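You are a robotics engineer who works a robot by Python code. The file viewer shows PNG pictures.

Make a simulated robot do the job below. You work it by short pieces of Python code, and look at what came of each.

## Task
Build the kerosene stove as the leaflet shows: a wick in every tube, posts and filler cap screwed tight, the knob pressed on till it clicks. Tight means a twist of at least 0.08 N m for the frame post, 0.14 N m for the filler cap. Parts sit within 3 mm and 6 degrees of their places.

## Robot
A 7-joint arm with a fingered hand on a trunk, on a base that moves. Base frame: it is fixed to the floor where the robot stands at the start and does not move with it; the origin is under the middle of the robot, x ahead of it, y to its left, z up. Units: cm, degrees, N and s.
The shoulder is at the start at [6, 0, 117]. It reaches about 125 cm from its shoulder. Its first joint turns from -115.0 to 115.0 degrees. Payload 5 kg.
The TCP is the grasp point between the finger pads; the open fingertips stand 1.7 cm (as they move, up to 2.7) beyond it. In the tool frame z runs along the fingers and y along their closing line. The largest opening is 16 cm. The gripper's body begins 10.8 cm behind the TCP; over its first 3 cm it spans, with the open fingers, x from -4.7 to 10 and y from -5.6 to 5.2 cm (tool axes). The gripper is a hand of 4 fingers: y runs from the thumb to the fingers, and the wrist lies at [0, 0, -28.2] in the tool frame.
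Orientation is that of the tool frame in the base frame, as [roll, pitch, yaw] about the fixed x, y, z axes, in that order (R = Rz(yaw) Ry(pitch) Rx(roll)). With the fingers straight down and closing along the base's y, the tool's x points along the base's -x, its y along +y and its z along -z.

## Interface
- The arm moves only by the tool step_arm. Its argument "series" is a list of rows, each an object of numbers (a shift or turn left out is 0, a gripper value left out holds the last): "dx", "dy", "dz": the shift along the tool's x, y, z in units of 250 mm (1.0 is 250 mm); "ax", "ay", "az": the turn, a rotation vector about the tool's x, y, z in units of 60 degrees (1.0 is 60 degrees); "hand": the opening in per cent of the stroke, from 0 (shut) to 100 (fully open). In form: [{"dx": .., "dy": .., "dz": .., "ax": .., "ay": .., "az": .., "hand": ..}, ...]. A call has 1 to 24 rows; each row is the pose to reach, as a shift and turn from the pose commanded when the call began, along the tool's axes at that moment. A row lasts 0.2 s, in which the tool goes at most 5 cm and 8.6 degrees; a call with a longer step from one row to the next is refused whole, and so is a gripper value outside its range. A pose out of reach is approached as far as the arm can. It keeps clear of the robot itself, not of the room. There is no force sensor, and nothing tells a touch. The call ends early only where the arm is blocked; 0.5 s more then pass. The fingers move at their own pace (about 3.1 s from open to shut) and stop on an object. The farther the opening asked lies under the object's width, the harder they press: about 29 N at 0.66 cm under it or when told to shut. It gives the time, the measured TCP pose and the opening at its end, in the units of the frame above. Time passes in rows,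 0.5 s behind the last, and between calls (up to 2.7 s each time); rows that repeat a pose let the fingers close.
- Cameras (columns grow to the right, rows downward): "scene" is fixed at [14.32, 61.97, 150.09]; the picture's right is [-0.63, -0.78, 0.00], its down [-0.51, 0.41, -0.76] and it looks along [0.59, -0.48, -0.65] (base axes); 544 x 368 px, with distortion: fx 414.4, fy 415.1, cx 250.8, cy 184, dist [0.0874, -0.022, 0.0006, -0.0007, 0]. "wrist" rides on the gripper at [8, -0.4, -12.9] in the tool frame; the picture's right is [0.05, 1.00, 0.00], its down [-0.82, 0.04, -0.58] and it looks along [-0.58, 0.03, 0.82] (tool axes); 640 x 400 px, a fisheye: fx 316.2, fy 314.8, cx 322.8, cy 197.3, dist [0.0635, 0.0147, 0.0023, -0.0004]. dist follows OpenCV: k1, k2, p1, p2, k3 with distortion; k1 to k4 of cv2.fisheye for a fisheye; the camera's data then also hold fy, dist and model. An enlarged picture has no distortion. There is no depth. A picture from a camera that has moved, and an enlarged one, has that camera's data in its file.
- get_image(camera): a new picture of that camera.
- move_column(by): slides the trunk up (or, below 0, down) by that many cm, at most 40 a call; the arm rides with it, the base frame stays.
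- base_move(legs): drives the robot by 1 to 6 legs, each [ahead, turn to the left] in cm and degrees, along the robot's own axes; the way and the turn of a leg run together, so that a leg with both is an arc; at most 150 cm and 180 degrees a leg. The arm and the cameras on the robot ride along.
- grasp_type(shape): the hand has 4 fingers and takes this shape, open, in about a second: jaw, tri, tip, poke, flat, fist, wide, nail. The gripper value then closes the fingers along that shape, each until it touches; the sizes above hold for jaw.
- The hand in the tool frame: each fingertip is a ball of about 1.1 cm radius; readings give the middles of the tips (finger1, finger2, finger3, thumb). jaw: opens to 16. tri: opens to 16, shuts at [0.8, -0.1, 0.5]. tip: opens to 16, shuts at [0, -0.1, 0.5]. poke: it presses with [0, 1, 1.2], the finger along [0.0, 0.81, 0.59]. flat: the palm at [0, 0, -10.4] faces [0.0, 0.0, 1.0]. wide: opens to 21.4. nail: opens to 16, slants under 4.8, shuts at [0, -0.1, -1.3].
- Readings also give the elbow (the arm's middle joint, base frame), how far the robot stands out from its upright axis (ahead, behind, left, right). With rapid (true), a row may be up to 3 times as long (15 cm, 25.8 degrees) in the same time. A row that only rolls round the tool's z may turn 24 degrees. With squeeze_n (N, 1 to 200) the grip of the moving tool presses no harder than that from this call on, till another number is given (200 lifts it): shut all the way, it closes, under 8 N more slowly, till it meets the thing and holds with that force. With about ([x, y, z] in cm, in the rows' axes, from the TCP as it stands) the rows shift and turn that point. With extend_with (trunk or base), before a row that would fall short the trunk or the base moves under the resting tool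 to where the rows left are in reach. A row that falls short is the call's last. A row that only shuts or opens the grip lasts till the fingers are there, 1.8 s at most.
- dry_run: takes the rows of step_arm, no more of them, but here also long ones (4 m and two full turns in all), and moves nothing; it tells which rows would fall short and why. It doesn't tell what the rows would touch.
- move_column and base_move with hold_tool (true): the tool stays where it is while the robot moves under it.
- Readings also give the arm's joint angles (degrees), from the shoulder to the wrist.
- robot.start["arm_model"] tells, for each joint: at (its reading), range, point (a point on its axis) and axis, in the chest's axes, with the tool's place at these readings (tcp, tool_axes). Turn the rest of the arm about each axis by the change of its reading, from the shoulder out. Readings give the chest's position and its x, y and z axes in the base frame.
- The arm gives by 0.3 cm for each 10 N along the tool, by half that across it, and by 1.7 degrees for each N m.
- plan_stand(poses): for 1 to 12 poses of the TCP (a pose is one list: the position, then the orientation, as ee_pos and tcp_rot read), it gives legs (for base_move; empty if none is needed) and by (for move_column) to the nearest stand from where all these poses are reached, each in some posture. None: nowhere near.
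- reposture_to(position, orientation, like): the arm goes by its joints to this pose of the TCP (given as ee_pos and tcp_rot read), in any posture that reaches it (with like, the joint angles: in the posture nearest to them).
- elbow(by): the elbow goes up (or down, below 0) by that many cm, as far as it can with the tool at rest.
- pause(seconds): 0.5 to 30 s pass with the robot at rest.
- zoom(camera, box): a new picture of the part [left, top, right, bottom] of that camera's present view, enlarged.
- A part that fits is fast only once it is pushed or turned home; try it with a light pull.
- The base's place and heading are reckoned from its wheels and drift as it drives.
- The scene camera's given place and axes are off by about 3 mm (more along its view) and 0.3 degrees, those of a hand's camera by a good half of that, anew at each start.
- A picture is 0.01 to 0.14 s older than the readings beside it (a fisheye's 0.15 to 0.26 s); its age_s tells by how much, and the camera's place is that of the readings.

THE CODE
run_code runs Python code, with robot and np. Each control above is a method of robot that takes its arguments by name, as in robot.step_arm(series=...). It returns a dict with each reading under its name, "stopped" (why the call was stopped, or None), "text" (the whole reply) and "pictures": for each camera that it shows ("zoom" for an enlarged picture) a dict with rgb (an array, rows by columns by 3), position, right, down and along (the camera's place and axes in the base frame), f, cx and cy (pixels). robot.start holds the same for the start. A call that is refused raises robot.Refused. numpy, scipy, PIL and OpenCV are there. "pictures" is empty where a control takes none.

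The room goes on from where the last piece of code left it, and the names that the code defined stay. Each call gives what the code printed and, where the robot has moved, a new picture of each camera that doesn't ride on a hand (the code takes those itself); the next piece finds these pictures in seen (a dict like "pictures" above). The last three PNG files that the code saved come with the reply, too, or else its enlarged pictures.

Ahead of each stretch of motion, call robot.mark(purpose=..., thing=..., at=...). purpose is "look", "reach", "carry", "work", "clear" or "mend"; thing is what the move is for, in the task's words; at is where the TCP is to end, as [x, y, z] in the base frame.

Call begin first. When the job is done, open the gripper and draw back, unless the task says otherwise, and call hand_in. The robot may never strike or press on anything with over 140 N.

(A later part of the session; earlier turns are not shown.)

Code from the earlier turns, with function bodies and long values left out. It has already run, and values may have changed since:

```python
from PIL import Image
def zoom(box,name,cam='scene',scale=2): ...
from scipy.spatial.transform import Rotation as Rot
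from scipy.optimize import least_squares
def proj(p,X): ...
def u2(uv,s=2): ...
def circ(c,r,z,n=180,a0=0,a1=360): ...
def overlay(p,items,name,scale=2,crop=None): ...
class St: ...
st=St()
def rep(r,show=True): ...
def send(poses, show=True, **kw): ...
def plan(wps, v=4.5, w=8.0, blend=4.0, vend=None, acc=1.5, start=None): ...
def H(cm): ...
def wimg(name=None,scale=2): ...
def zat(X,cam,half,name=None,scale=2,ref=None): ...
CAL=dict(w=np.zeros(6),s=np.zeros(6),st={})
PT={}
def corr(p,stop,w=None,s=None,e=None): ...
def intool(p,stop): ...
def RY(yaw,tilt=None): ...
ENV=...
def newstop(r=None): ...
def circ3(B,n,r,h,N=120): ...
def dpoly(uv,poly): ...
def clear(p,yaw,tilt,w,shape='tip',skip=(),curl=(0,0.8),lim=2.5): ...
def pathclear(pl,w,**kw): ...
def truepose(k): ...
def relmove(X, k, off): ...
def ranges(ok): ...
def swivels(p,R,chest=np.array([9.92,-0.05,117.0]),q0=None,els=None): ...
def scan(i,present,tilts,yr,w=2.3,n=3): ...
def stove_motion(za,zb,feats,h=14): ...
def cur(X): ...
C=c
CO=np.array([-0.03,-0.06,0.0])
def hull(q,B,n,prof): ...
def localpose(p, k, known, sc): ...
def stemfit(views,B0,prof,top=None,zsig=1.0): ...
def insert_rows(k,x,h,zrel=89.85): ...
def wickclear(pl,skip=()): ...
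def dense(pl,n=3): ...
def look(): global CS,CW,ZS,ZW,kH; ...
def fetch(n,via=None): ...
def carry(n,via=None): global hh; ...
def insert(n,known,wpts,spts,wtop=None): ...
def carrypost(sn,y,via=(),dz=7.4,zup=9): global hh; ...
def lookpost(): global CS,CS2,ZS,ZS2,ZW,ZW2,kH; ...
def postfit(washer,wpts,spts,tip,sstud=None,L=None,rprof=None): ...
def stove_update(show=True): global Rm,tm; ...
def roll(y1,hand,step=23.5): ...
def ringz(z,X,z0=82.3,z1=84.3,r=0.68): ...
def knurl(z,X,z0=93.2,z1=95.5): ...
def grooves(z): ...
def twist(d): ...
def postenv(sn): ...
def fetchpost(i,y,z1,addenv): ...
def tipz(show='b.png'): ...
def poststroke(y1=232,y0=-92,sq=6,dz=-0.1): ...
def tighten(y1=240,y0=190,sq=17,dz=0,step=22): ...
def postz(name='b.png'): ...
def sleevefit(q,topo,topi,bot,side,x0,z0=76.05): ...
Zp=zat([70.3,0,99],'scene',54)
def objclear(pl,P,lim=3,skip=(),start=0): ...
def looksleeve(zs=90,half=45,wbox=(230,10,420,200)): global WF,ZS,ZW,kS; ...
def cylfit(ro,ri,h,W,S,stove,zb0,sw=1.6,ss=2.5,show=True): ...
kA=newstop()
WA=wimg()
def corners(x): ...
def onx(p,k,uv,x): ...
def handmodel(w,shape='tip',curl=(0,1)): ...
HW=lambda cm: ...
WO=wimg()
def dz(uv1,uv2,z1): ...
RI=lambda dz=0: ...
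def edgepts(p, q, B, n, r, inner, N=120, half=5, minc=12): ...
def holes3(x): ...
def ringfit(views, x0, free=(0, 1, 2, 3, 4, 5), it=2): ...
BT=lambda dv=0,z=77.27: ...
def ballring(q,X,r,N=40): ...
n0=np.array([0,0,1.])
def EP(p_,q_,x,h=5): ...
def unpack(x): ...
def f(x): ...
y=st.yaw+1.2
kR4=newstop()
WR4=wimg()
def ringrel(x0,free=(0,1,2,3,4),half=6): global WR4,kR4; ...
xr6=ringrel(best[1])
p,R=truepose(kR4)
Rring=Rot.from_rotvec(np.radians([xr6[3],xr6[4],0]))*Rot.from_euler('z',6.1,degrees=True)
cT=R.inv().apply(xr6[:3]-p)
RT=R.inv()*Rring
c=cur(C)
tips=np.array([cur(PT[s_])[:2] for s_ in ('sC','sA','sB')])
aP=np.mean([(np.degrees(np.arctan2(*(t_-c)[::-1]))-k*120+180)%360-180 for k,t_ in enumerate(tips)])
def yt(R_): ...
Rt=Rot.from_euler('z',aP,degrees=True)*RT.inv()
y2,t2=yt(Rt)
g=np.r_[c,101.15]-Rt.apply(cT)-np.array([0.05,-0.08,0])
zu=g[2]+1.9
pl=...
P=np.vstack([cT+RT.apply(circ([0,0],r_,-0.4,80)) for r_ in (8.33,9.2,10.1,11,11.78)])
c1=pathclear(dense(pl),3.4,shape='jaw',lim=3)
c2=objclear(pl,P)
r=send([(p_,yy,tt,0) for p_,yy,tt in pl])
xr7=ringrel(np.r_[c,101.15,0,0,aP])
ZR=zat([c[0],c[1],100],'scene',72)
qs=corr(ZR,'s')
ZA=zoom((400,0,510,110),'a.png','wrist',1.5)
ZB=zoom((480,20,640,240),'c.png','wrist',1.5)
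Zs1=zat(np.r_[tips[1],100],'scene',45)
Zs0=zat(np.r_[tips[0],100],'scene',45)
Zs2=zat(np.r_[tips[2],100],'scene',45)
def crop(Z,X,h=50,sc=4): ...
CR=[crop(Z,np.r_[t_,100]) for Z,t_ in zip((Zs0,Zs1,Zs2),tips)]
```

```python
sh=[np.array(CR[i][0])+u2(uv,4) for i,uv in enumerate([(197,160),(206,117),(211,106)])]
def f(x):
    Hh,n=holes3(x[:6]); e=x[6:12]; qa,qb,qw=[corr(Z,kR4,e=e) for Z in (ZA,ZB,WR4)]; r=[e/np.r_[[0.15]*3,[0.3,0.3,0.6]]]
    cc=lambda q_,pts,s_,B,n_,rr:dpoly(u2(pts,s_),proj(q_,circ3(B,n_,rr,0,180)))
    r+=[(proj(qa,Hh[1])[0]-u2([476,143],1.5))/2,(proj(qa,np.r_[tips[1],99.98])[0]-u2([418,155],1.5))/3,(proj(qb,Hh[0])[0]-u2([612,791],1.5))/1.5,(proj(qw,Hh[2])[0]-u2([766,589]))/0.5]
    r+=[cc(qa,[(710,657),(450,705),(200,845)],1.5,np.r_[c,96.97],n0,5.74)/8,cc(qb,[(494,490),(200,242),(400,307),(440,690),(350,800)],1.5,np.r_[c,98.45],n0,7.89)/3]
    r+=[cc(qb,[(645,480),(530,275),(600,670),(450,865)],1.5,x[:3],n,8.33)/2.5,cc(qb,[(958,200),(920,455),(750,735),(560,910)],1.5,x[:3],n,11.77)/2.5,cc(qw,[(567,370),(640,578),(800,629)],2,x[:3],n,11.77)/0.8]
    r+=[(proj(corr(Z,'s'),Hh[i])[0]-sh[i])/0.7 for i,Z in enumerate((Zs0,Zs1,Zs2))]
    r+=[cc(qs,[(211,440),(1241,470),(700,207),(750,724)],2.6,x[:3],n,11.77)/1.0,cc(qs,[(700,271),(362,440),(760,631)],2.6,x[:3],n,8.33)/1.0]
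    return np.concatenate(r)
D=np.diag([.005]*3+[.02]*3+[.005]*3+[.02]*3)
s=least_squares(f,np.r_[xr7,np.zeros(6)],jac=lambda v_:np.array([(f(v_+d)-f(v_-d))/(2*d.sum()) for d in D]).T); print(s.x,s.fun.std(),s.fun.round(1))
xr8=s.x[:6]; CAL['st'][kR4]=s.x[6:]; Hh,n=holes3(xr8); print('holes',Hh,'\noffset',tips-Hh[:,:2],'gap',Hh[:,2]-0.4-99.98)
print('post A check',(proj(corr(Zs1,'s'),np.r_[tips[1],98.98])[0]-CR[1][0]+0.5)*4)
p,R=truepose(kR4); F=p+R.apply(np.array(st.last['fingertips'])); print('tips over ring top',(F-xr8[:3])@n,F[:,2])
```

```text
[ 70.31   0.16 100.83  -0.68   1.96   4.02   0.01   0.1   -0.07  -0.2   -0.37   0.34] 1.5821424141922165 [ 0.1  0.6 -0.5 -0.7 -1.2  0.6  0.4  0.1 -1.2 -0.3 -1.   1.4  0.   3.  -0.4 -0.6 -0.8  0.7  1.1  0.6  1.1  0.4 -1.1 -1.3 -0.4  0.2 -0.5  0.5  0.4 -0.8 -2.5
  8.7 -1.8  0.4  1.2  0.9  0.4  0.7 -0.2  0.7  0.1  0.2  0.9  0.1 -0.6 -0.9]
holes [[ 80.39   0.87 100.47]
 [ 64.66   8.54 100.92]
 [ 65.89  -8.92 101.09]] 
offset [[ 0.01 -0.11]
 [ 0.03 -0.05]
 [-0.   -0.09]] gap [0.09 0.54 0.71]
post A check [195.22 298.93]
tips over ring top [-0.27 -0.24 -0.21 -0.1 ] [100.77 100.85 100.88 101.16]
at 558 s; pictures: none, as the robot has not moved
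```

```python
y3,t3=yt(Rot.from_euler('x',0.6,degrees=True)*st.R); p0=st.p.copy(); d=np.array([0.01,-0.08])
r=send([(p0+np.r_[d,-s_],y3,t3,0) for s_ in (0.1,0.4,0.7,0.95,1.15,1.27)]); print(r['fingertips'])
kR4=newstop(); WR4=wimg('a.png')
ZR=zat([c[0],c[1],100],'scene',72); qs=corr(ZR,'s'); overlay(qs,[np.c_[tips,[99.98]*3],circ(c,11.77,99.4,100)],'b.png',2.6)
```

```text
t 559.4 pos [60.74, -0.43, 100.42] err [ 0.13 -0.14  0.25] roterr [-0.08 -0.32  0.1 ] w 3.23 q [-27.8, 15.2, -31.5, 133.3, 14.8, 34.1, -19.9]  
[[3.01, 2.87, 0.69], [-0.04, 2.11, 0.63], [-3.02, 2.63, 0.54], [0.01, -2.81, 0.27]]
at 559 s; pictures: scene, a.png, b.png
```

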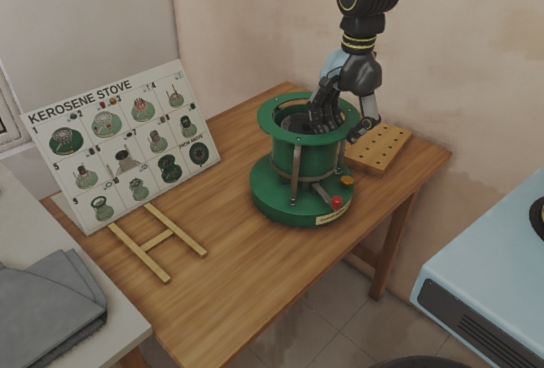

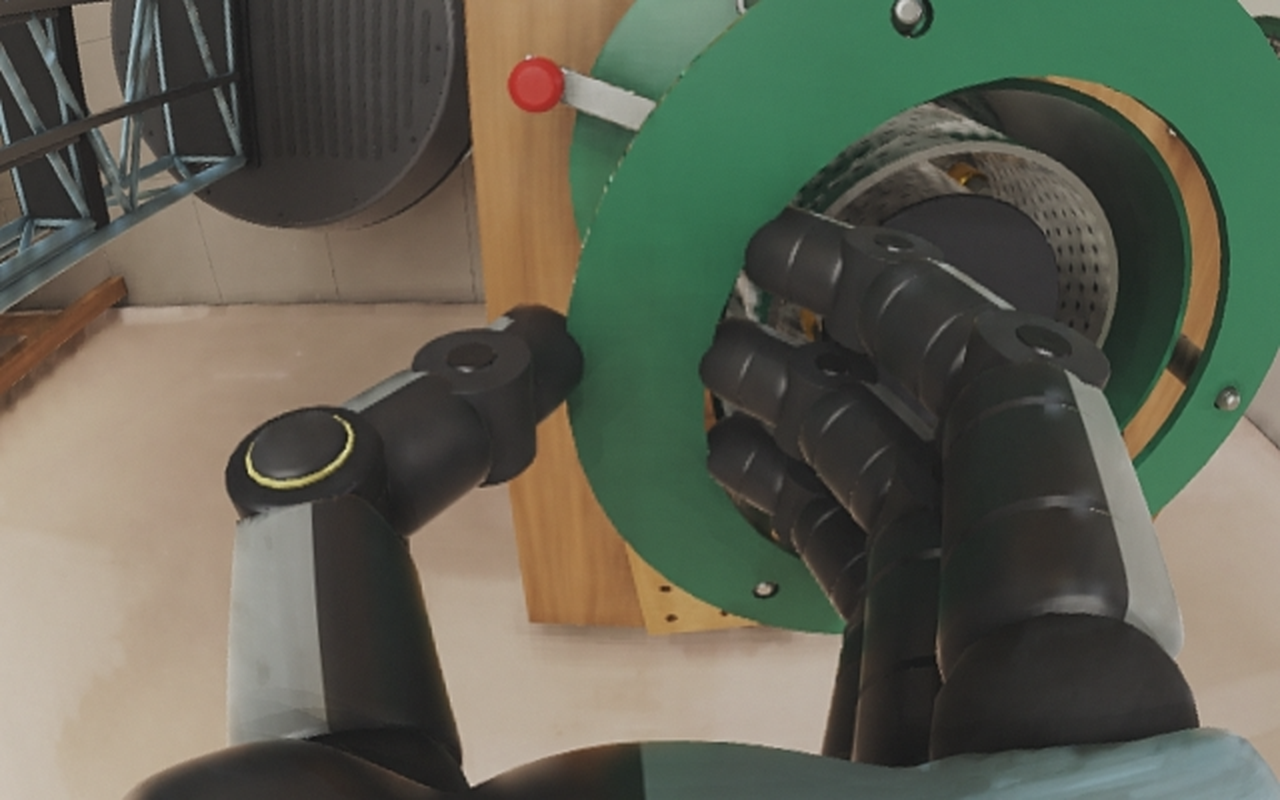

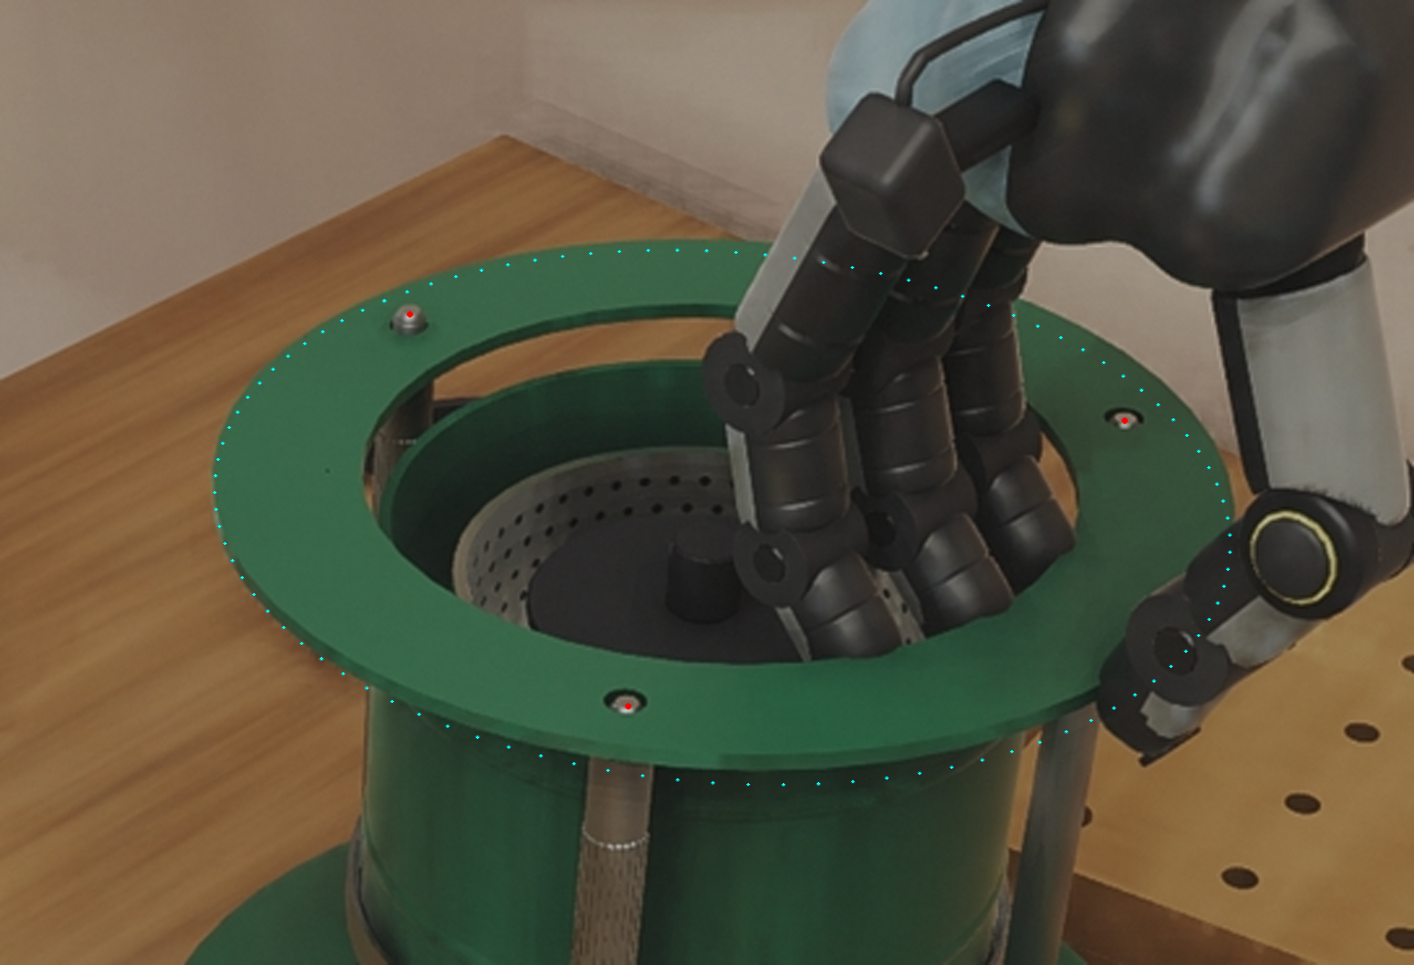

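```python
qp=corr(Zp,'s')
Image.fromarray(Zp['rgb'][100:290,40:320]).resize((1400,950),Image.BICUBIC).point(lambda v_:min(255,int(255*(v_/255)**0.6))).save('a.png')
Image.fromarray(WA['rgb'][20:150,495:625]).resize((910,910),Image.BICUBIC).point(lambda v_:min(255,int(255*(v_/255)**0.7))).save('b.png')
Image.fromarray(WO['rgb'][0:100,465:640]).resize((1225,700),Image.BICUBIC).point(lambda v_:min(255,int(255*(v_/255)**0.7))).save('c.png')
```

```text
at 559 s; pictures: a.png, b.png, c.png
```

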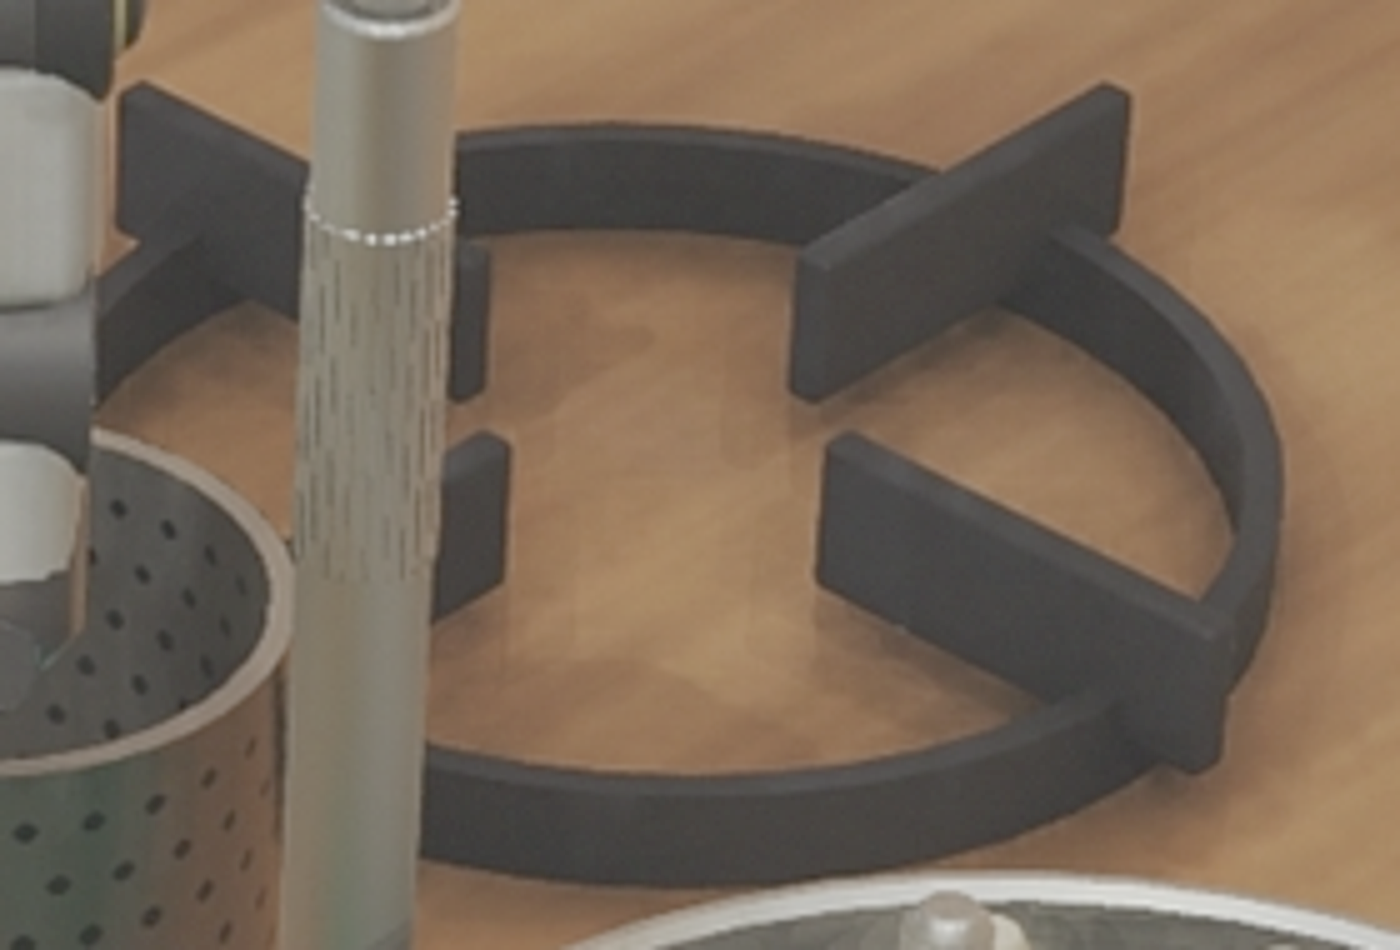

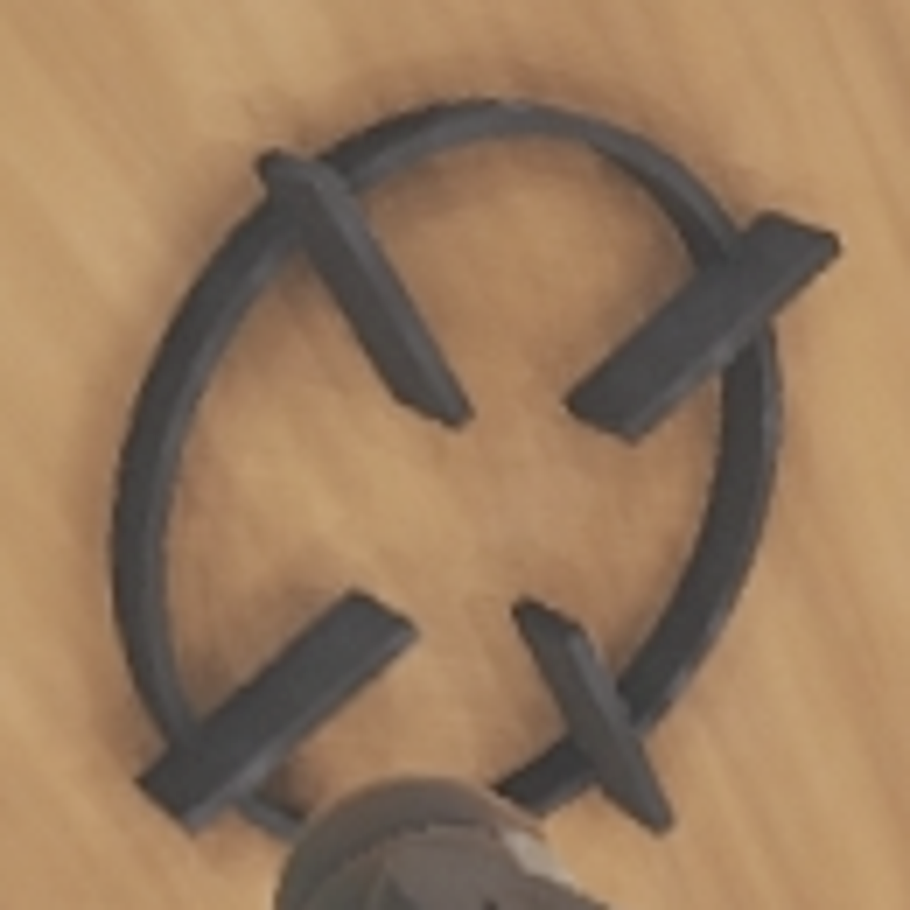

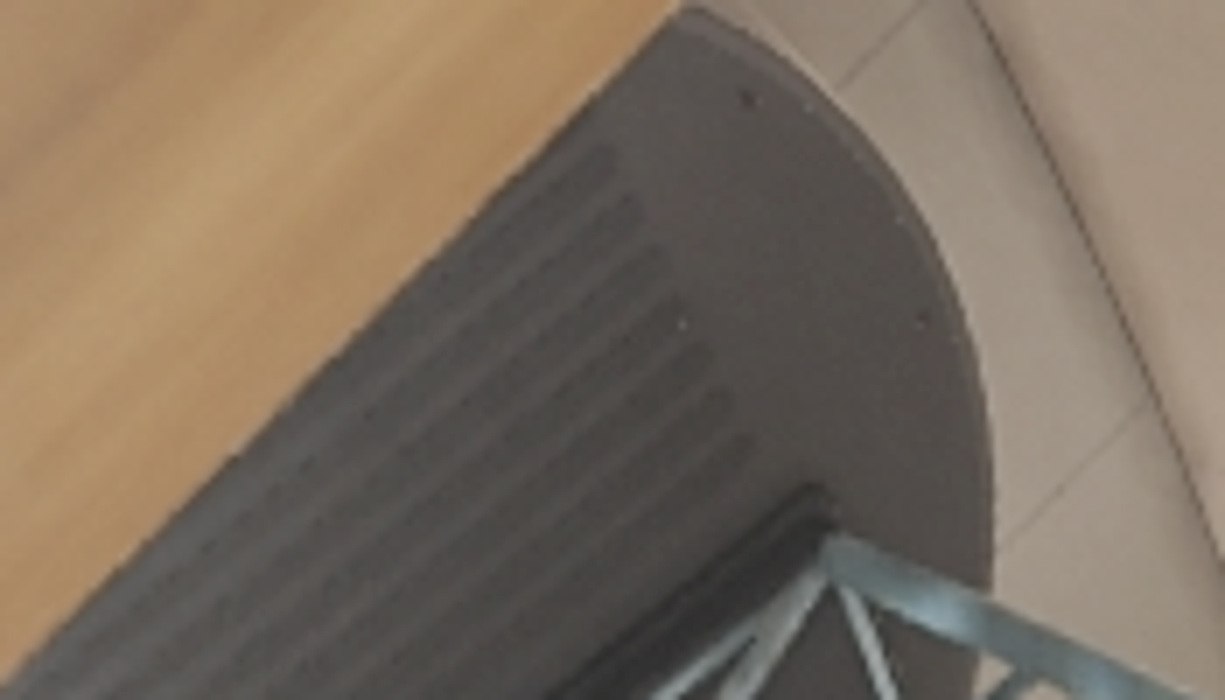

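```python
su=lambda a_:u2(a_,5)+[40,100]; wu=lambda a_:u2(a_,7)+[495,20]; qA=corr(WA,kA); T0=76.05
def fin(x,k,r_,z_): a_=np.radians(x[2]+90*k); return np.array([x[0]+r_*np.cos(a_),x[1]+r_*np.sin(a_),T0+z_])
def f(x):
    ri,ro,hr,f0,f1,z0,z1=x[3:10]; qA=corr(WA,kA,e=x[10:])
    r=[proj(qp,fin(x,k,a_,b_))[0]-su(uv) for k,a_,b_,uv in [(0,f1,z1,(133,90)),(0,f0,z1,(478,255)),(0,f0,z0,(474,395)),(3,f1,z1,(1118,92)),(3,f0,z1,(812,260)),(3,f0,z0,(803,395)),(2,f0,z1,(842,440)),(2,f1,z1,(1218,630)),(2,f1,z0,(1208,768)),(1,f0,z1,(497,442))]]
    r+=[(proj(qA,fin(x,k,a_,z1))[0]-wu(uv))*1.5 for k,a_,uv in [(1,f1,(320,170)),(1,f0,(465,418)),(0,f1,(835,243)),(0,f0,(632,432)),(3,f0,(572,630)),(3,f1,(663,825)),(2,f0,(410,628)),(2,f1,(192,826))]]
    r+=[dpoly(su(pts),proj(qp,circ3([x[0],x[1],T0+z_],n0,r_,0)))*2 for r_,z_,pts in [(ro,hr,[(600,121),(1284,480),(690,797),(1180,295)]),(ri,0,[(620,229),(1100,345)]),(ri,hr,[(1236,470),(690,777),(600,140)]),(ro,0,[(690,888),(1000,836)])]]
    return np.concatenate(r+[x[10:]/np.r_[[0.15]*3,[0.4]*3]])
D=np.eye(16)*0.005
s=least_squares(f,np.r_[97.5,-20.5,0,7.6,8.2,1.4,3.5,9.3,0.6,3.0,np.zeros(6)],jac=lambda v_:np.array([(f(v_+d)-f(v_-d))/0.01 for d in D]).T); PS=s.x[:10]; print(s.x,s.fun.std())
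def psmodel(x,dz=0):
    ri,ro,hr,f0,f1,z0,z1=x[3:10]
    return [np.vstack([circ(x[:2],ro,T0+dz,90),circ(x[:2],ro,T0+hr+dz,90)]),np.array([fin(x,k,a_,b_+dz) for k in range(4) for a_ in np.linspace(f0,f1,12) for b_ in (z0,z1)])]
overlay(qp,psmodel(PS),'a.png',4,crop=(160,400,1280,1160))
```

```text
[ 97.84 -20.45   5.71   7.68   8.22   1.27   3.1    9.32   0.67   2.71  -0.03   0.01   0.03  -0.16  -0.09   0.01] 0.8955360781805911
at 559 s; pictures: a.png
```

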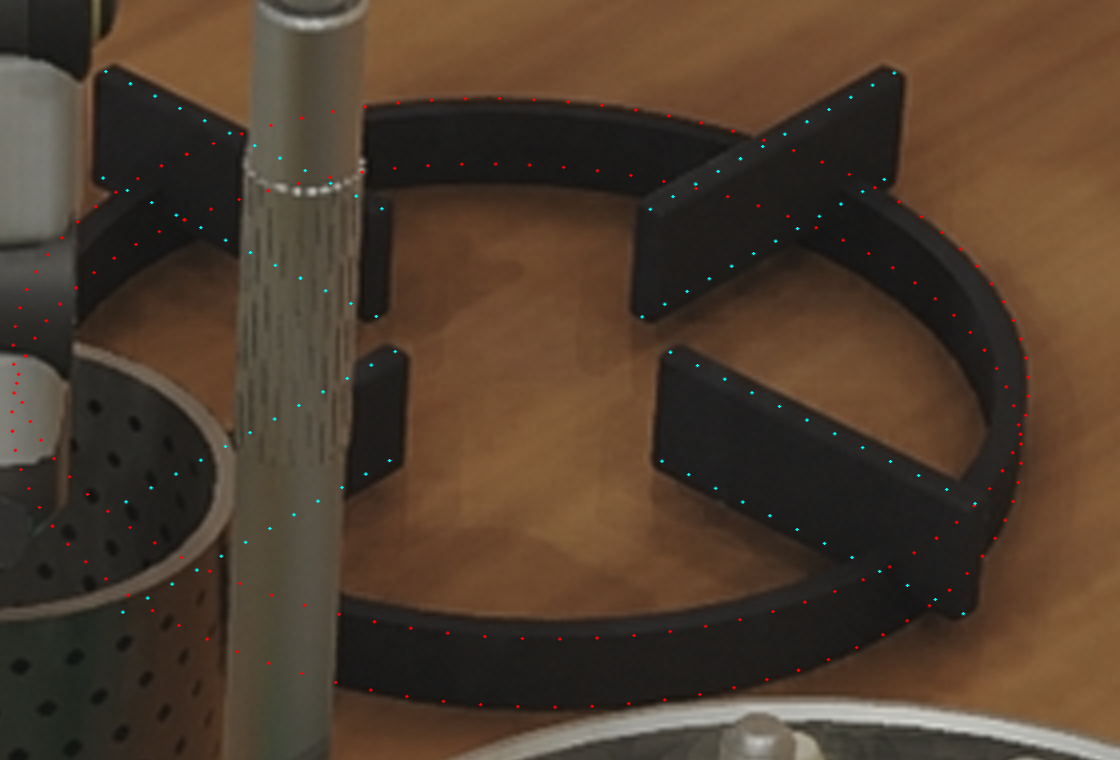

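```python
p0=st.p.copy(); y3=st.yaw; t3=st.tilt.copy(); p1=p0+[0,0,-0.3]; o=HW(5.6)
send([(p1,y3,t3,0),(p1,y3,t3,o)],show=False)
robot.mark(purpose='clear',thing='top ring',at=[65,-4,105.5])
pl=plan([(p1+[0,0,4.2],y3,(0,0)),(np.array([65,-4,105.5]),95.7,(0,0))],blend=1.8,acc=1.3,vend=1.5)
r=send([(p_,yy,tt,o) for p_,yy,tt in pl])
r=robot.grasp_type(shape='tip'); st.hand=100; rep(r)
ZR=zat([c[0],c[1],99],'scene',72); qs=corr(ZR,'s'); overlay(qs,[np.c_[tips,[99.98]*3],circ(c,11.77,99.4,100),circ(c,8.33,99.4,100)],'b.png',2.6)
kT=newstop(); WT=wimg('a.png')
```

```text
t 562.7 pos [65.12, -4.04, 105.56] err [ 0.12 -0.04  0.06] roterr [ 0.21 -0.08 -0.  ] w 5.68 q [-24.7, 14.6, -33.1, 125.1, 11.8, 43.2, -22.0]  
t 563.6 pos [65.11, -4.03, 105.57] err [ 0.11 -0.03  0.07] roterr [ 0.12 -0.19  0.1 ] w 15.99 q [-24.8, 14.5, -33.1, 125.2, 11.6, 43.1, -21.8]
at 564 s; pictures: scene, b.png, a.png
```

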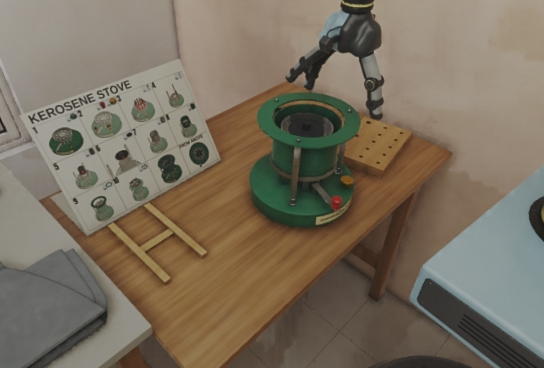

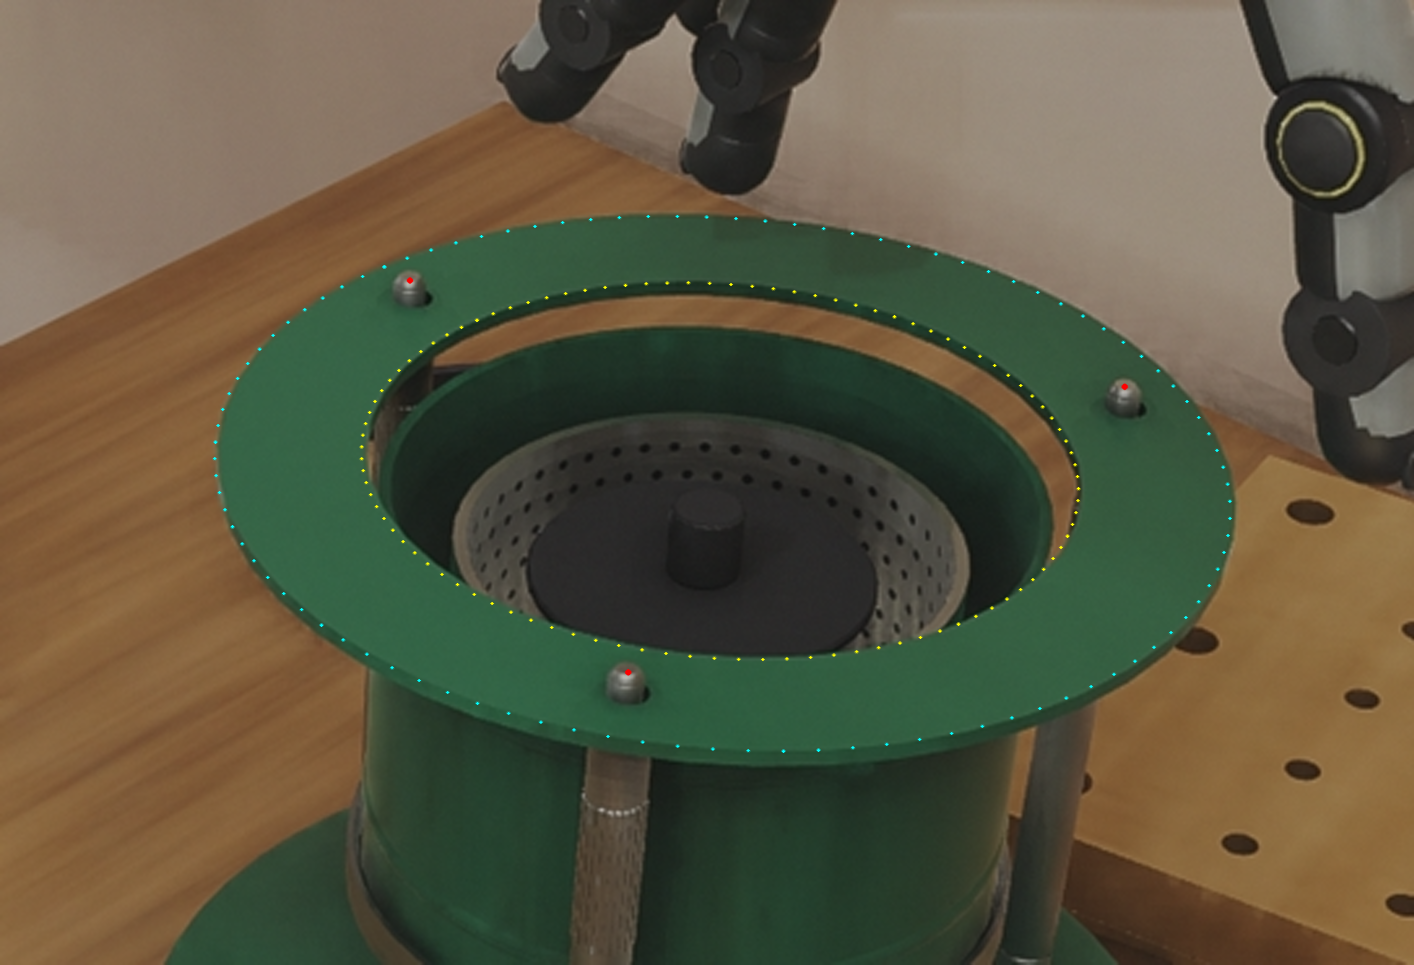

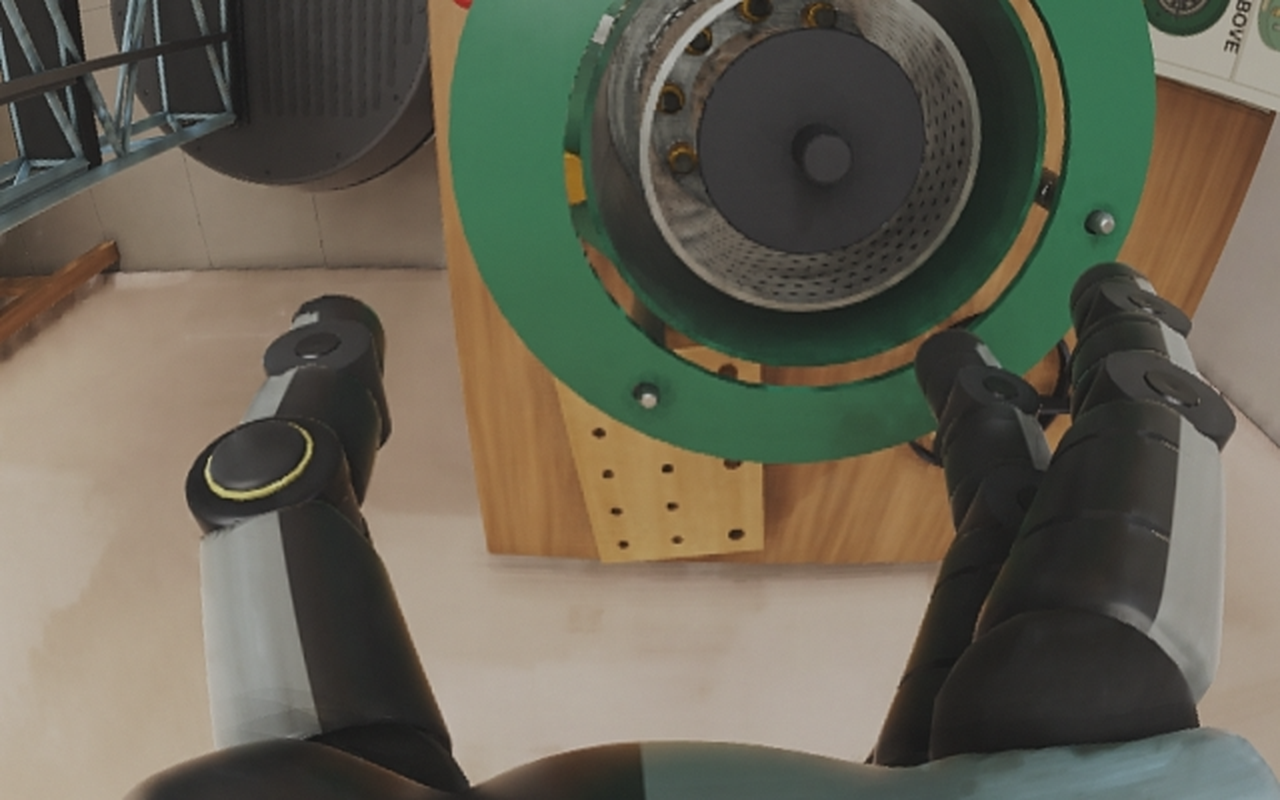

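```python
ENV['ringS']=np.vstack([circ(c,r_,99.4,120) for r_ in (8.33,9.2,10.1,11,11.78)])
up=np.array([np.cos(np.radians(PS[2])),np.sin(np.radians(PS[2]))]); y=PS[2]+90; tl=np.array([0,1.5])
gP=np.r_[PS[:2]-up*6.15,78.5]-CO; hov=gP+[0,0,2.8]
pl=plan([(np.array([88,-20,104.5]),y,tl),(hov+[0,0,8],y,tl),(hov,y,tl)],blend=[7,4],acc=1.6,vend=1.1,v=4.2)
n=len(pl); ws=[max(7.8,16-1.0*max(0,i-1)) for i in range(n)]; out={}
for (p_,yy,tt),w in zip(dense(pl),np.repeat(ws,3)):
    for k,v_ in clear(p_,yy,tt,w,'tip',lim=5).items(): out[k]=min(out.get(k,9),v_)
print(n,ws[-1],out,clear(gP,y,tl,7.8,'tip',lim=6))
if min(out.values())>1.5:
    robot.mark(purpose='reach',thing='pan support',at=gP.tolist())
    r=send([(p_,yy,tt,H(7.8)) for p_,yy,tt in pl]); print(r['fingertips'],r['stands out'])
    kQ=newstop(); WQ=wimg(); overlay(corr(WQ,kQ),psmodel(PS),'a.png')
```

```text
15 7.8 {'ringS': 4.09, 'PB': 3.74} {}
t 567.1 pos [91.61, -21.11, 81.25] err [-0.14 -0.11 -0.05] roterr [-0.08 -0.21 -0.01] w 7.74 q [1.1, 60.3, -23.4, 79.1, 27.2, 47.5, -38.8]  
[[3.04, 11.76, -0.9], [-0.02, 4.88, 0.7], [-2.92, 12.51, -1.52], [0.04, -5.14, 0.38]] [96.1, 31.0, 35.0, 35.0]
at 567 s; pictures: scene, a.png
```

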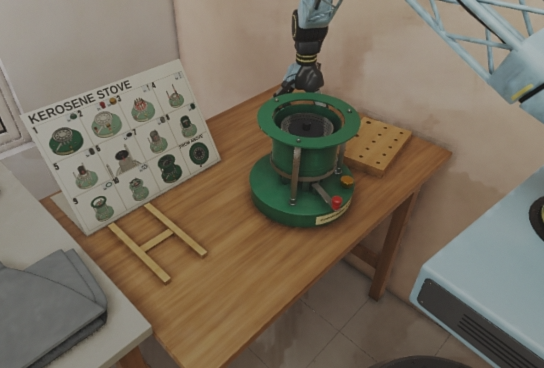

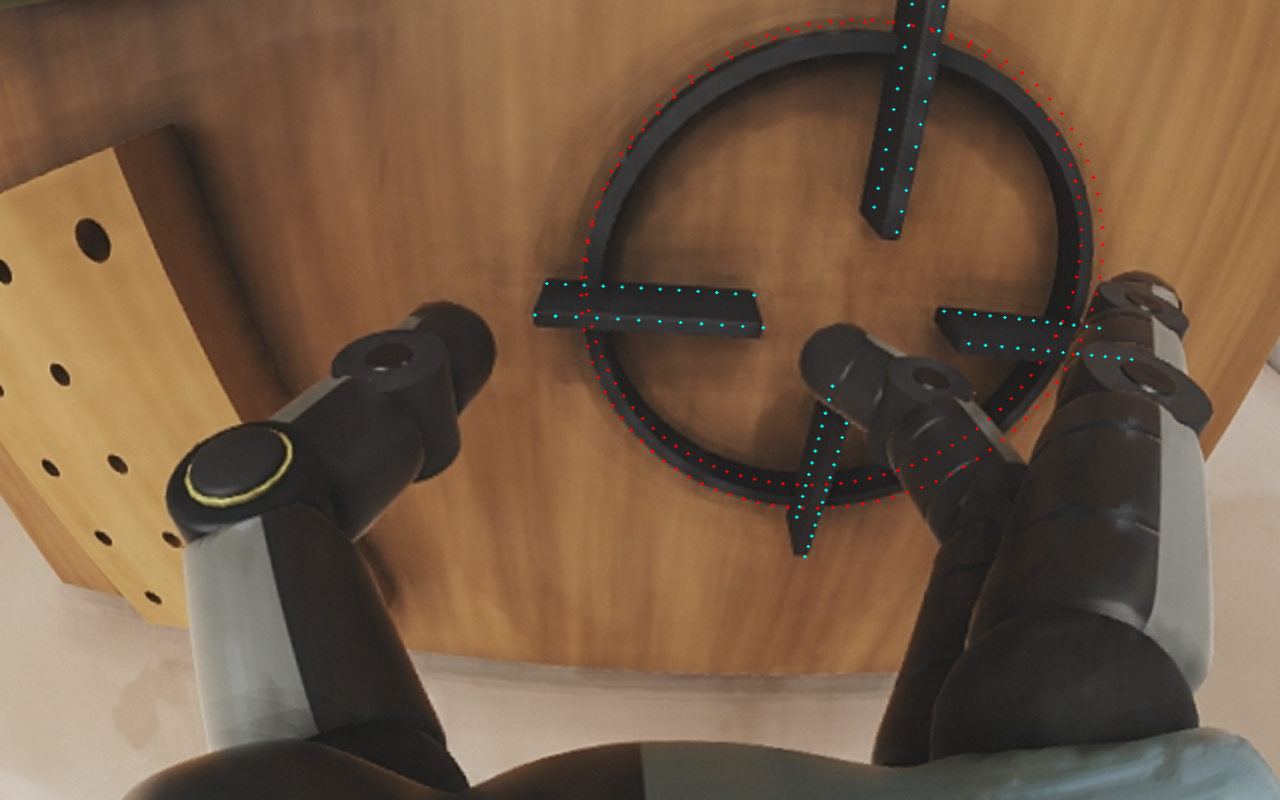

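```python
ZQ=robot.zoom(camera='wrist',box=[255,0,555,290])['pictures']['zoom']
Image.fromarray(ZQ['rgb']).resize((1152,1152),Image.BICUBIC).point(lambda v_:min(255,int(255*(v_/255)**0.65))).save('a.png')
```

```text
at 567 s; pictures: a.png
```

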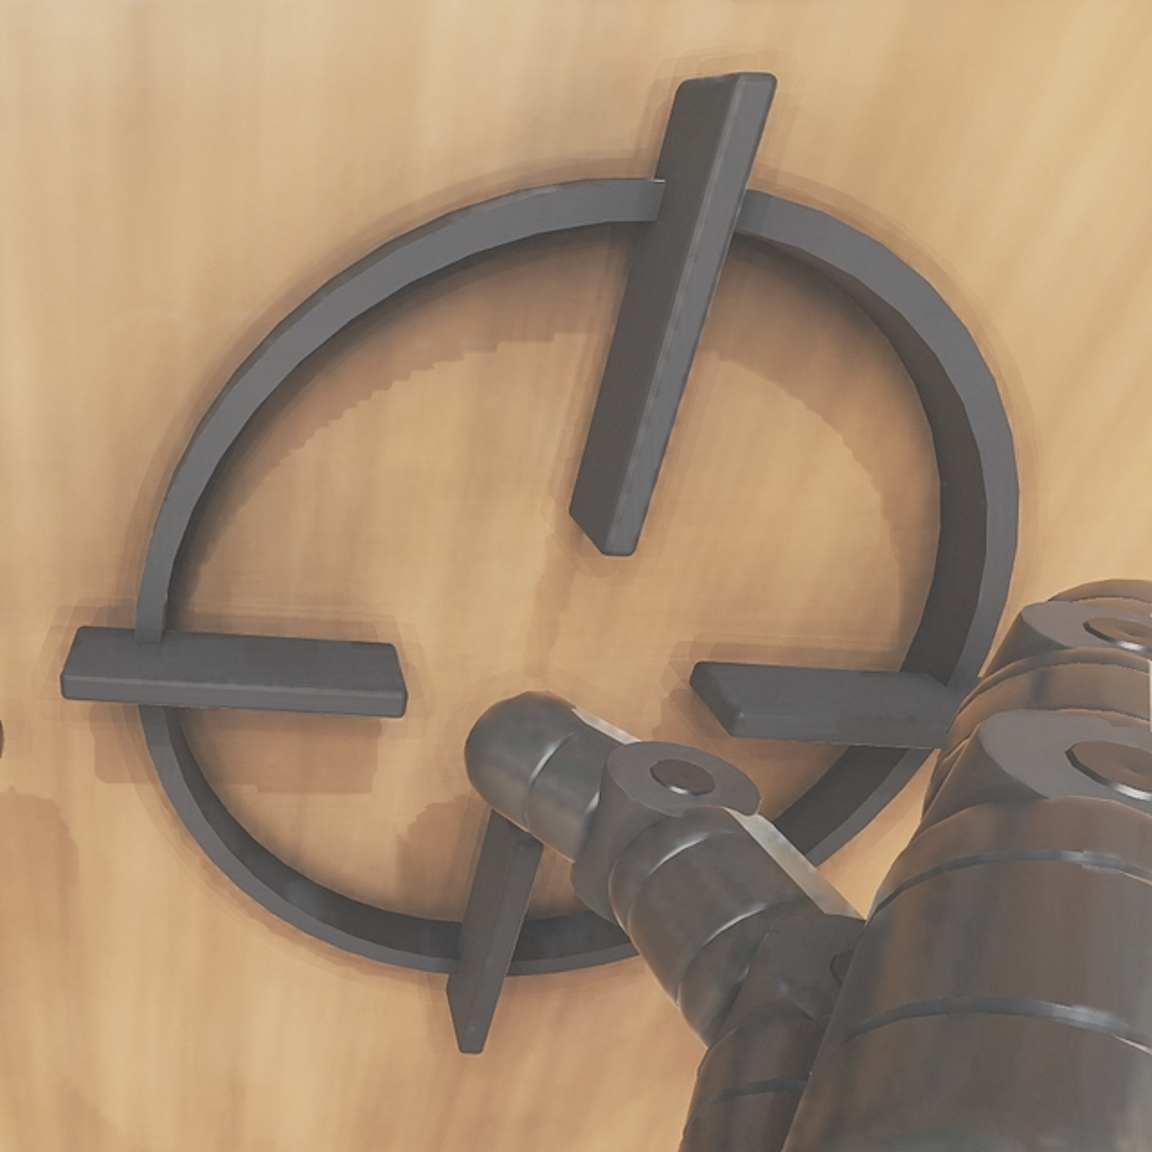

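```python
qq=corr(ZQ,kQ)
def finp(x,k,r_,z_,lat=0,dz=0):
    a_=np.radians(x[2]+90*k); return np.array([x[0]+r_*np.cos(a_)-lat*np.sin(a_),x[1]+r_*np.sin(a_)+lat*np.cos(a_),T0+z_+dz])
def f(x):
    ri,ro,hr,f0,f1,z0,z1=x[3:10]; dz=x[10]
    r=[proj(qq,finp(x,k,a_,b_,l_,dz))[0]-u2(uv,1.8) for k,a_,b_,l_,uv in [(2,f1,z1,0,(61,687)),(2,f0,z1,0,(407,703)),(2,f1,z0,-0.25,(78,626)),(2,f0,z0,-0.25,(394,642)),(1,f1,z1,0,(758,72)),(1,f0,z1,0,(619,555)),(1,f1,z0,0.25,(679,80)),(1,f0,z0,0.25,(568,514)),(0,f0,z1,0,(731,726)),(3,f1,z1,0,(470,1053))]]
    r+=[dpoly(u2(pts,1.8),proj(qq,circ3([x[0],x[1],T0+z_+dz],n0,r_,0))) for r_,z_,pts in [(ro,hr,[(1018,500),(820,211),(950,310),(580,970),(300,930),(160,780),(600,181)]),(ri,hr,[(987,510),(620,222),(300,358),(168,600),(900,303)]),(ri,0,[(940,510),(380,912),(550,917)])]]
    return np.concatenate(r+[[(f1-9.32)/0.03,(z1-2.71)/0.1]])
D=np.eye(11)*0.005
s=least_squares(f,np.r_[PS,0],jac=lambda v_:np.array([(f(v_+d)-f(v_-d))/0.01 for d in D]).T); print(s.x,s.fun.std()); PQ=s.x
p,R=truepose(kQ); print('outer top',R.inv().apply(finp(PQ,2,PQ[7],PQ[9],0,PQ[10])-p),'inner top',R.inv().apply(finp(PQ,2,PQ[6],PQ[9],0,PQ[10])-p))
```

```text
[ 97.82 -20.67   5.71   7.66   8.13   1.38   3.     9.32   0.69   2.78  -0.25] 1.0046189801228798
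outer top [-0.18 -3.04  2.75] inner top [-0.18  3.28  2.6 ]
at 567 s; pictures: none, as the robot has not moved
```

```python
Xf=finp(PQ,2,(PQ[6]+PQ[7])/2,PQ[9],0,PQ[10]); g=relmove(Xf,kQ,np.array([0,-0.02,-0.13])); p0=st.p.copy(); print(g-p0)
r=send([(p0+np.r_[(g-p0)[:2]*a_,(g-p0)[2]*b_],y,tl,H(7.4)) for a_,b_ in ((0.8,0.3),(1,0.65),(1,0.9),(1,1))]+[(g,y,tl,0),(g,y,tl,0)],squeeze_n=16); print(r['fingertips'])
kQ2=newstop(); WQ2=wimg(); overlay(corr(WQ2,kQ2),psmodel(PQ,PQ[10]),'a.png')
ZQ2=robot.zoom(camera='wrist',box=[220,110,420,260])['pictures']['zoom']; Image.fromarray(ZQ2['rgb']).resize((1152,1152),Image.BICUBIC).point(lambda v_:min(255,int(255*(v_/255)**0.65))).save('b.png')
```

```text
[ 0.09 -0.18 -2.81]
t 569.8 pos [91.82, -21.19, 78.45] err [-0.02 -0.02 -0.04] roterr [-0.08 -0.21 -0.01] w 5.84 q [1.8, 62.6, -22.5, 78.1, 27.5, 45.9, -38.9]  
[[3.0, 10.62, -0.12], [0.02, 3.8, 0.64], [-2.96, 10.61, -0.12], [-0.01, -4.29, 0.45]]
at 570 s; pictures: scene, a.png, b.png
```

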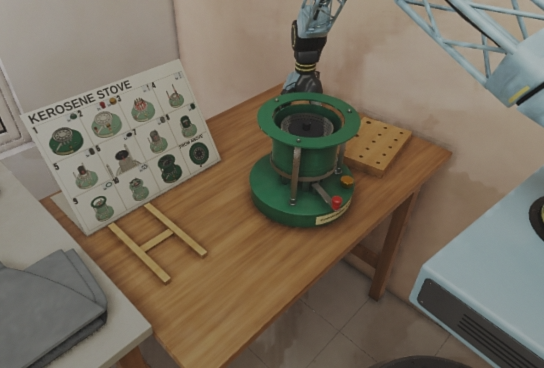

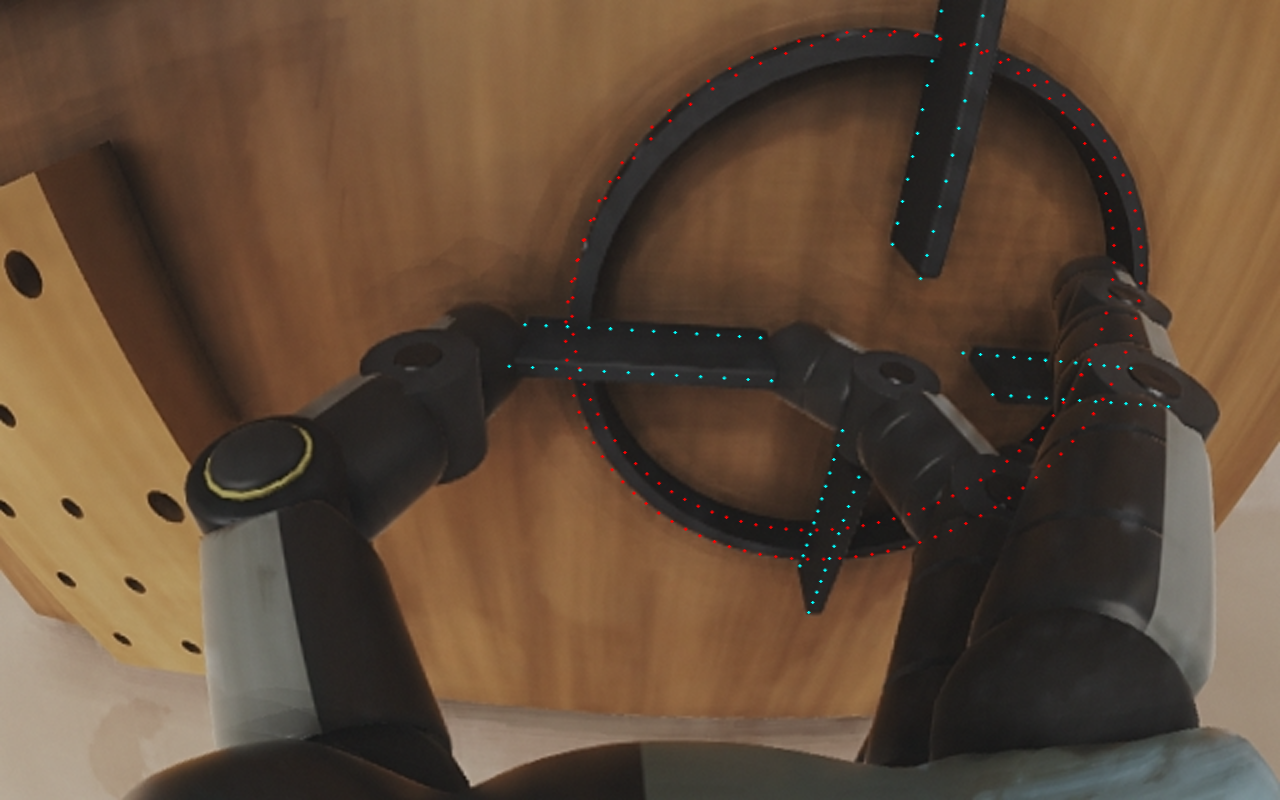

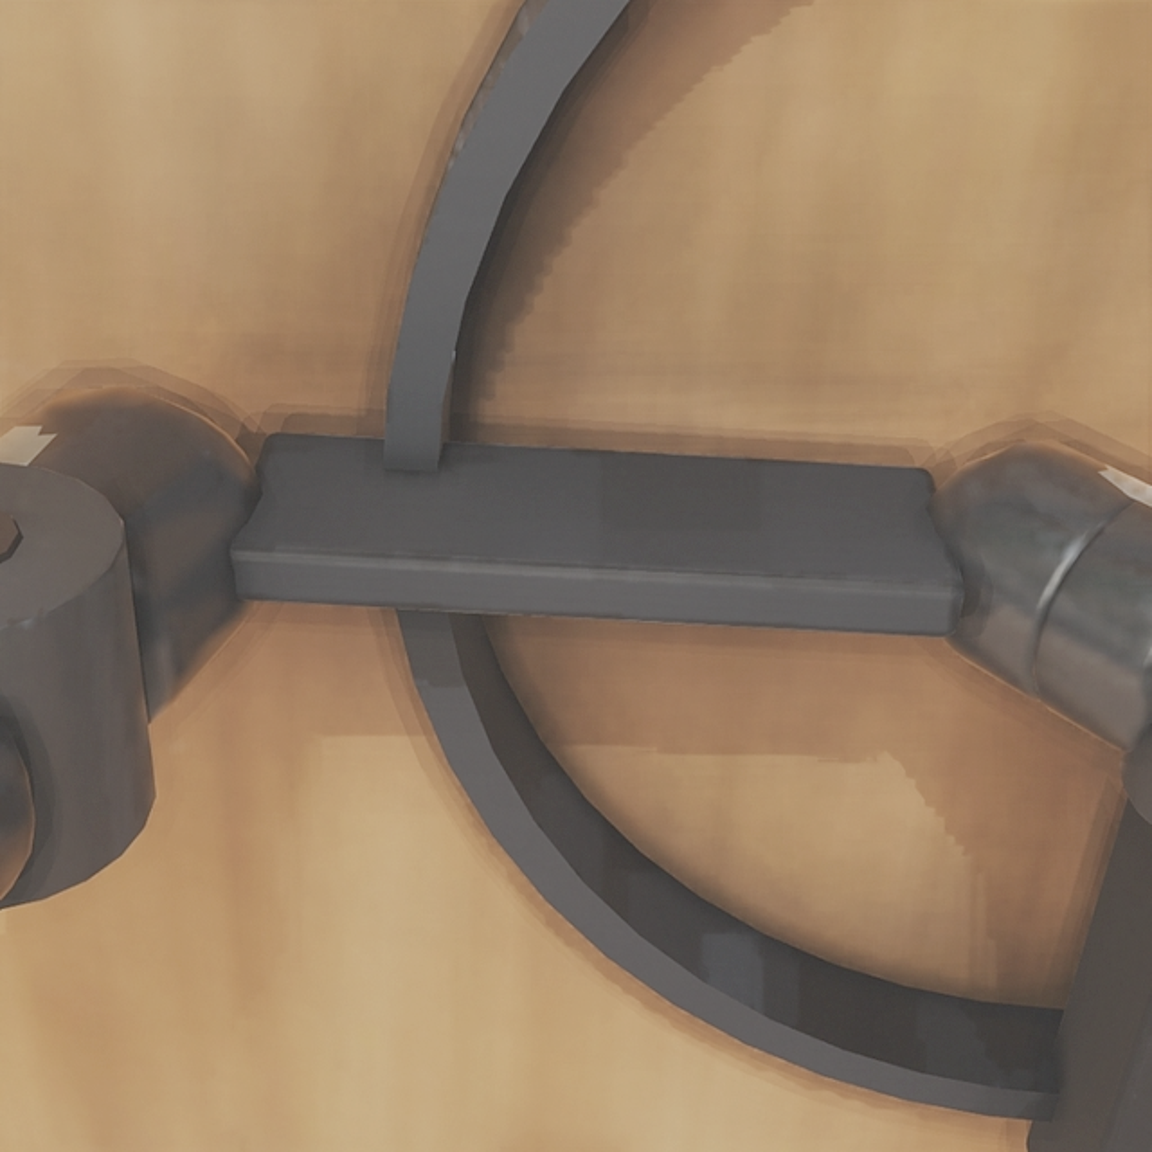

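```python
p0=st.p.copy(); robot.mark(purpose='carry',thing='pan support',at=[c[0]-6.0,c[1]-0.4,101.3])
r=send([(p0+[0,0,d],y,tl,0) for d in (0.4,1.1,2.0,3.0)]); print(r['fingertips'])
kQ3=newstop(); WQ3=wimg(); q2=intool(WQ3,kQ3)
im=np.hstack([WQ2['rgb'][:330,240:620],WQ3['rgb'][:330,240:620]]); Image.fromarray(im).resize((1520,660),Image.BICUBIC).point(lambda v_:min(255,int(255*(v_/255)**0.65))).save('a.png')
ZQ=robot.zoom(camera='wrist',box=[255,0,585,320])['pictures']['zoom']
Image.fromarray(ZQ['rgb']).resize((1152,1152),Image.BICUBIC).point(lambda v_:min(255,int(255*(v_/255)**0.65))).save('b.png')
```

```text
t 571.1 pos [91.72, -21.22, 81.5] err [-0.12 -0.05  0.01] roterr [-0.11  0.09  0.09] w 5.73 q [0.9, 60.3, -24.1, 78.6, 27.6, 48.3, -39.0]  
[[2.98, 9.54, 0.44], [-0.03, 3.87, 0.68], [-3.06, 9.48, 0.36], [0.0, -4.22, 0.44]]
at 571 s; pictures: scene, a.png, b.png
```

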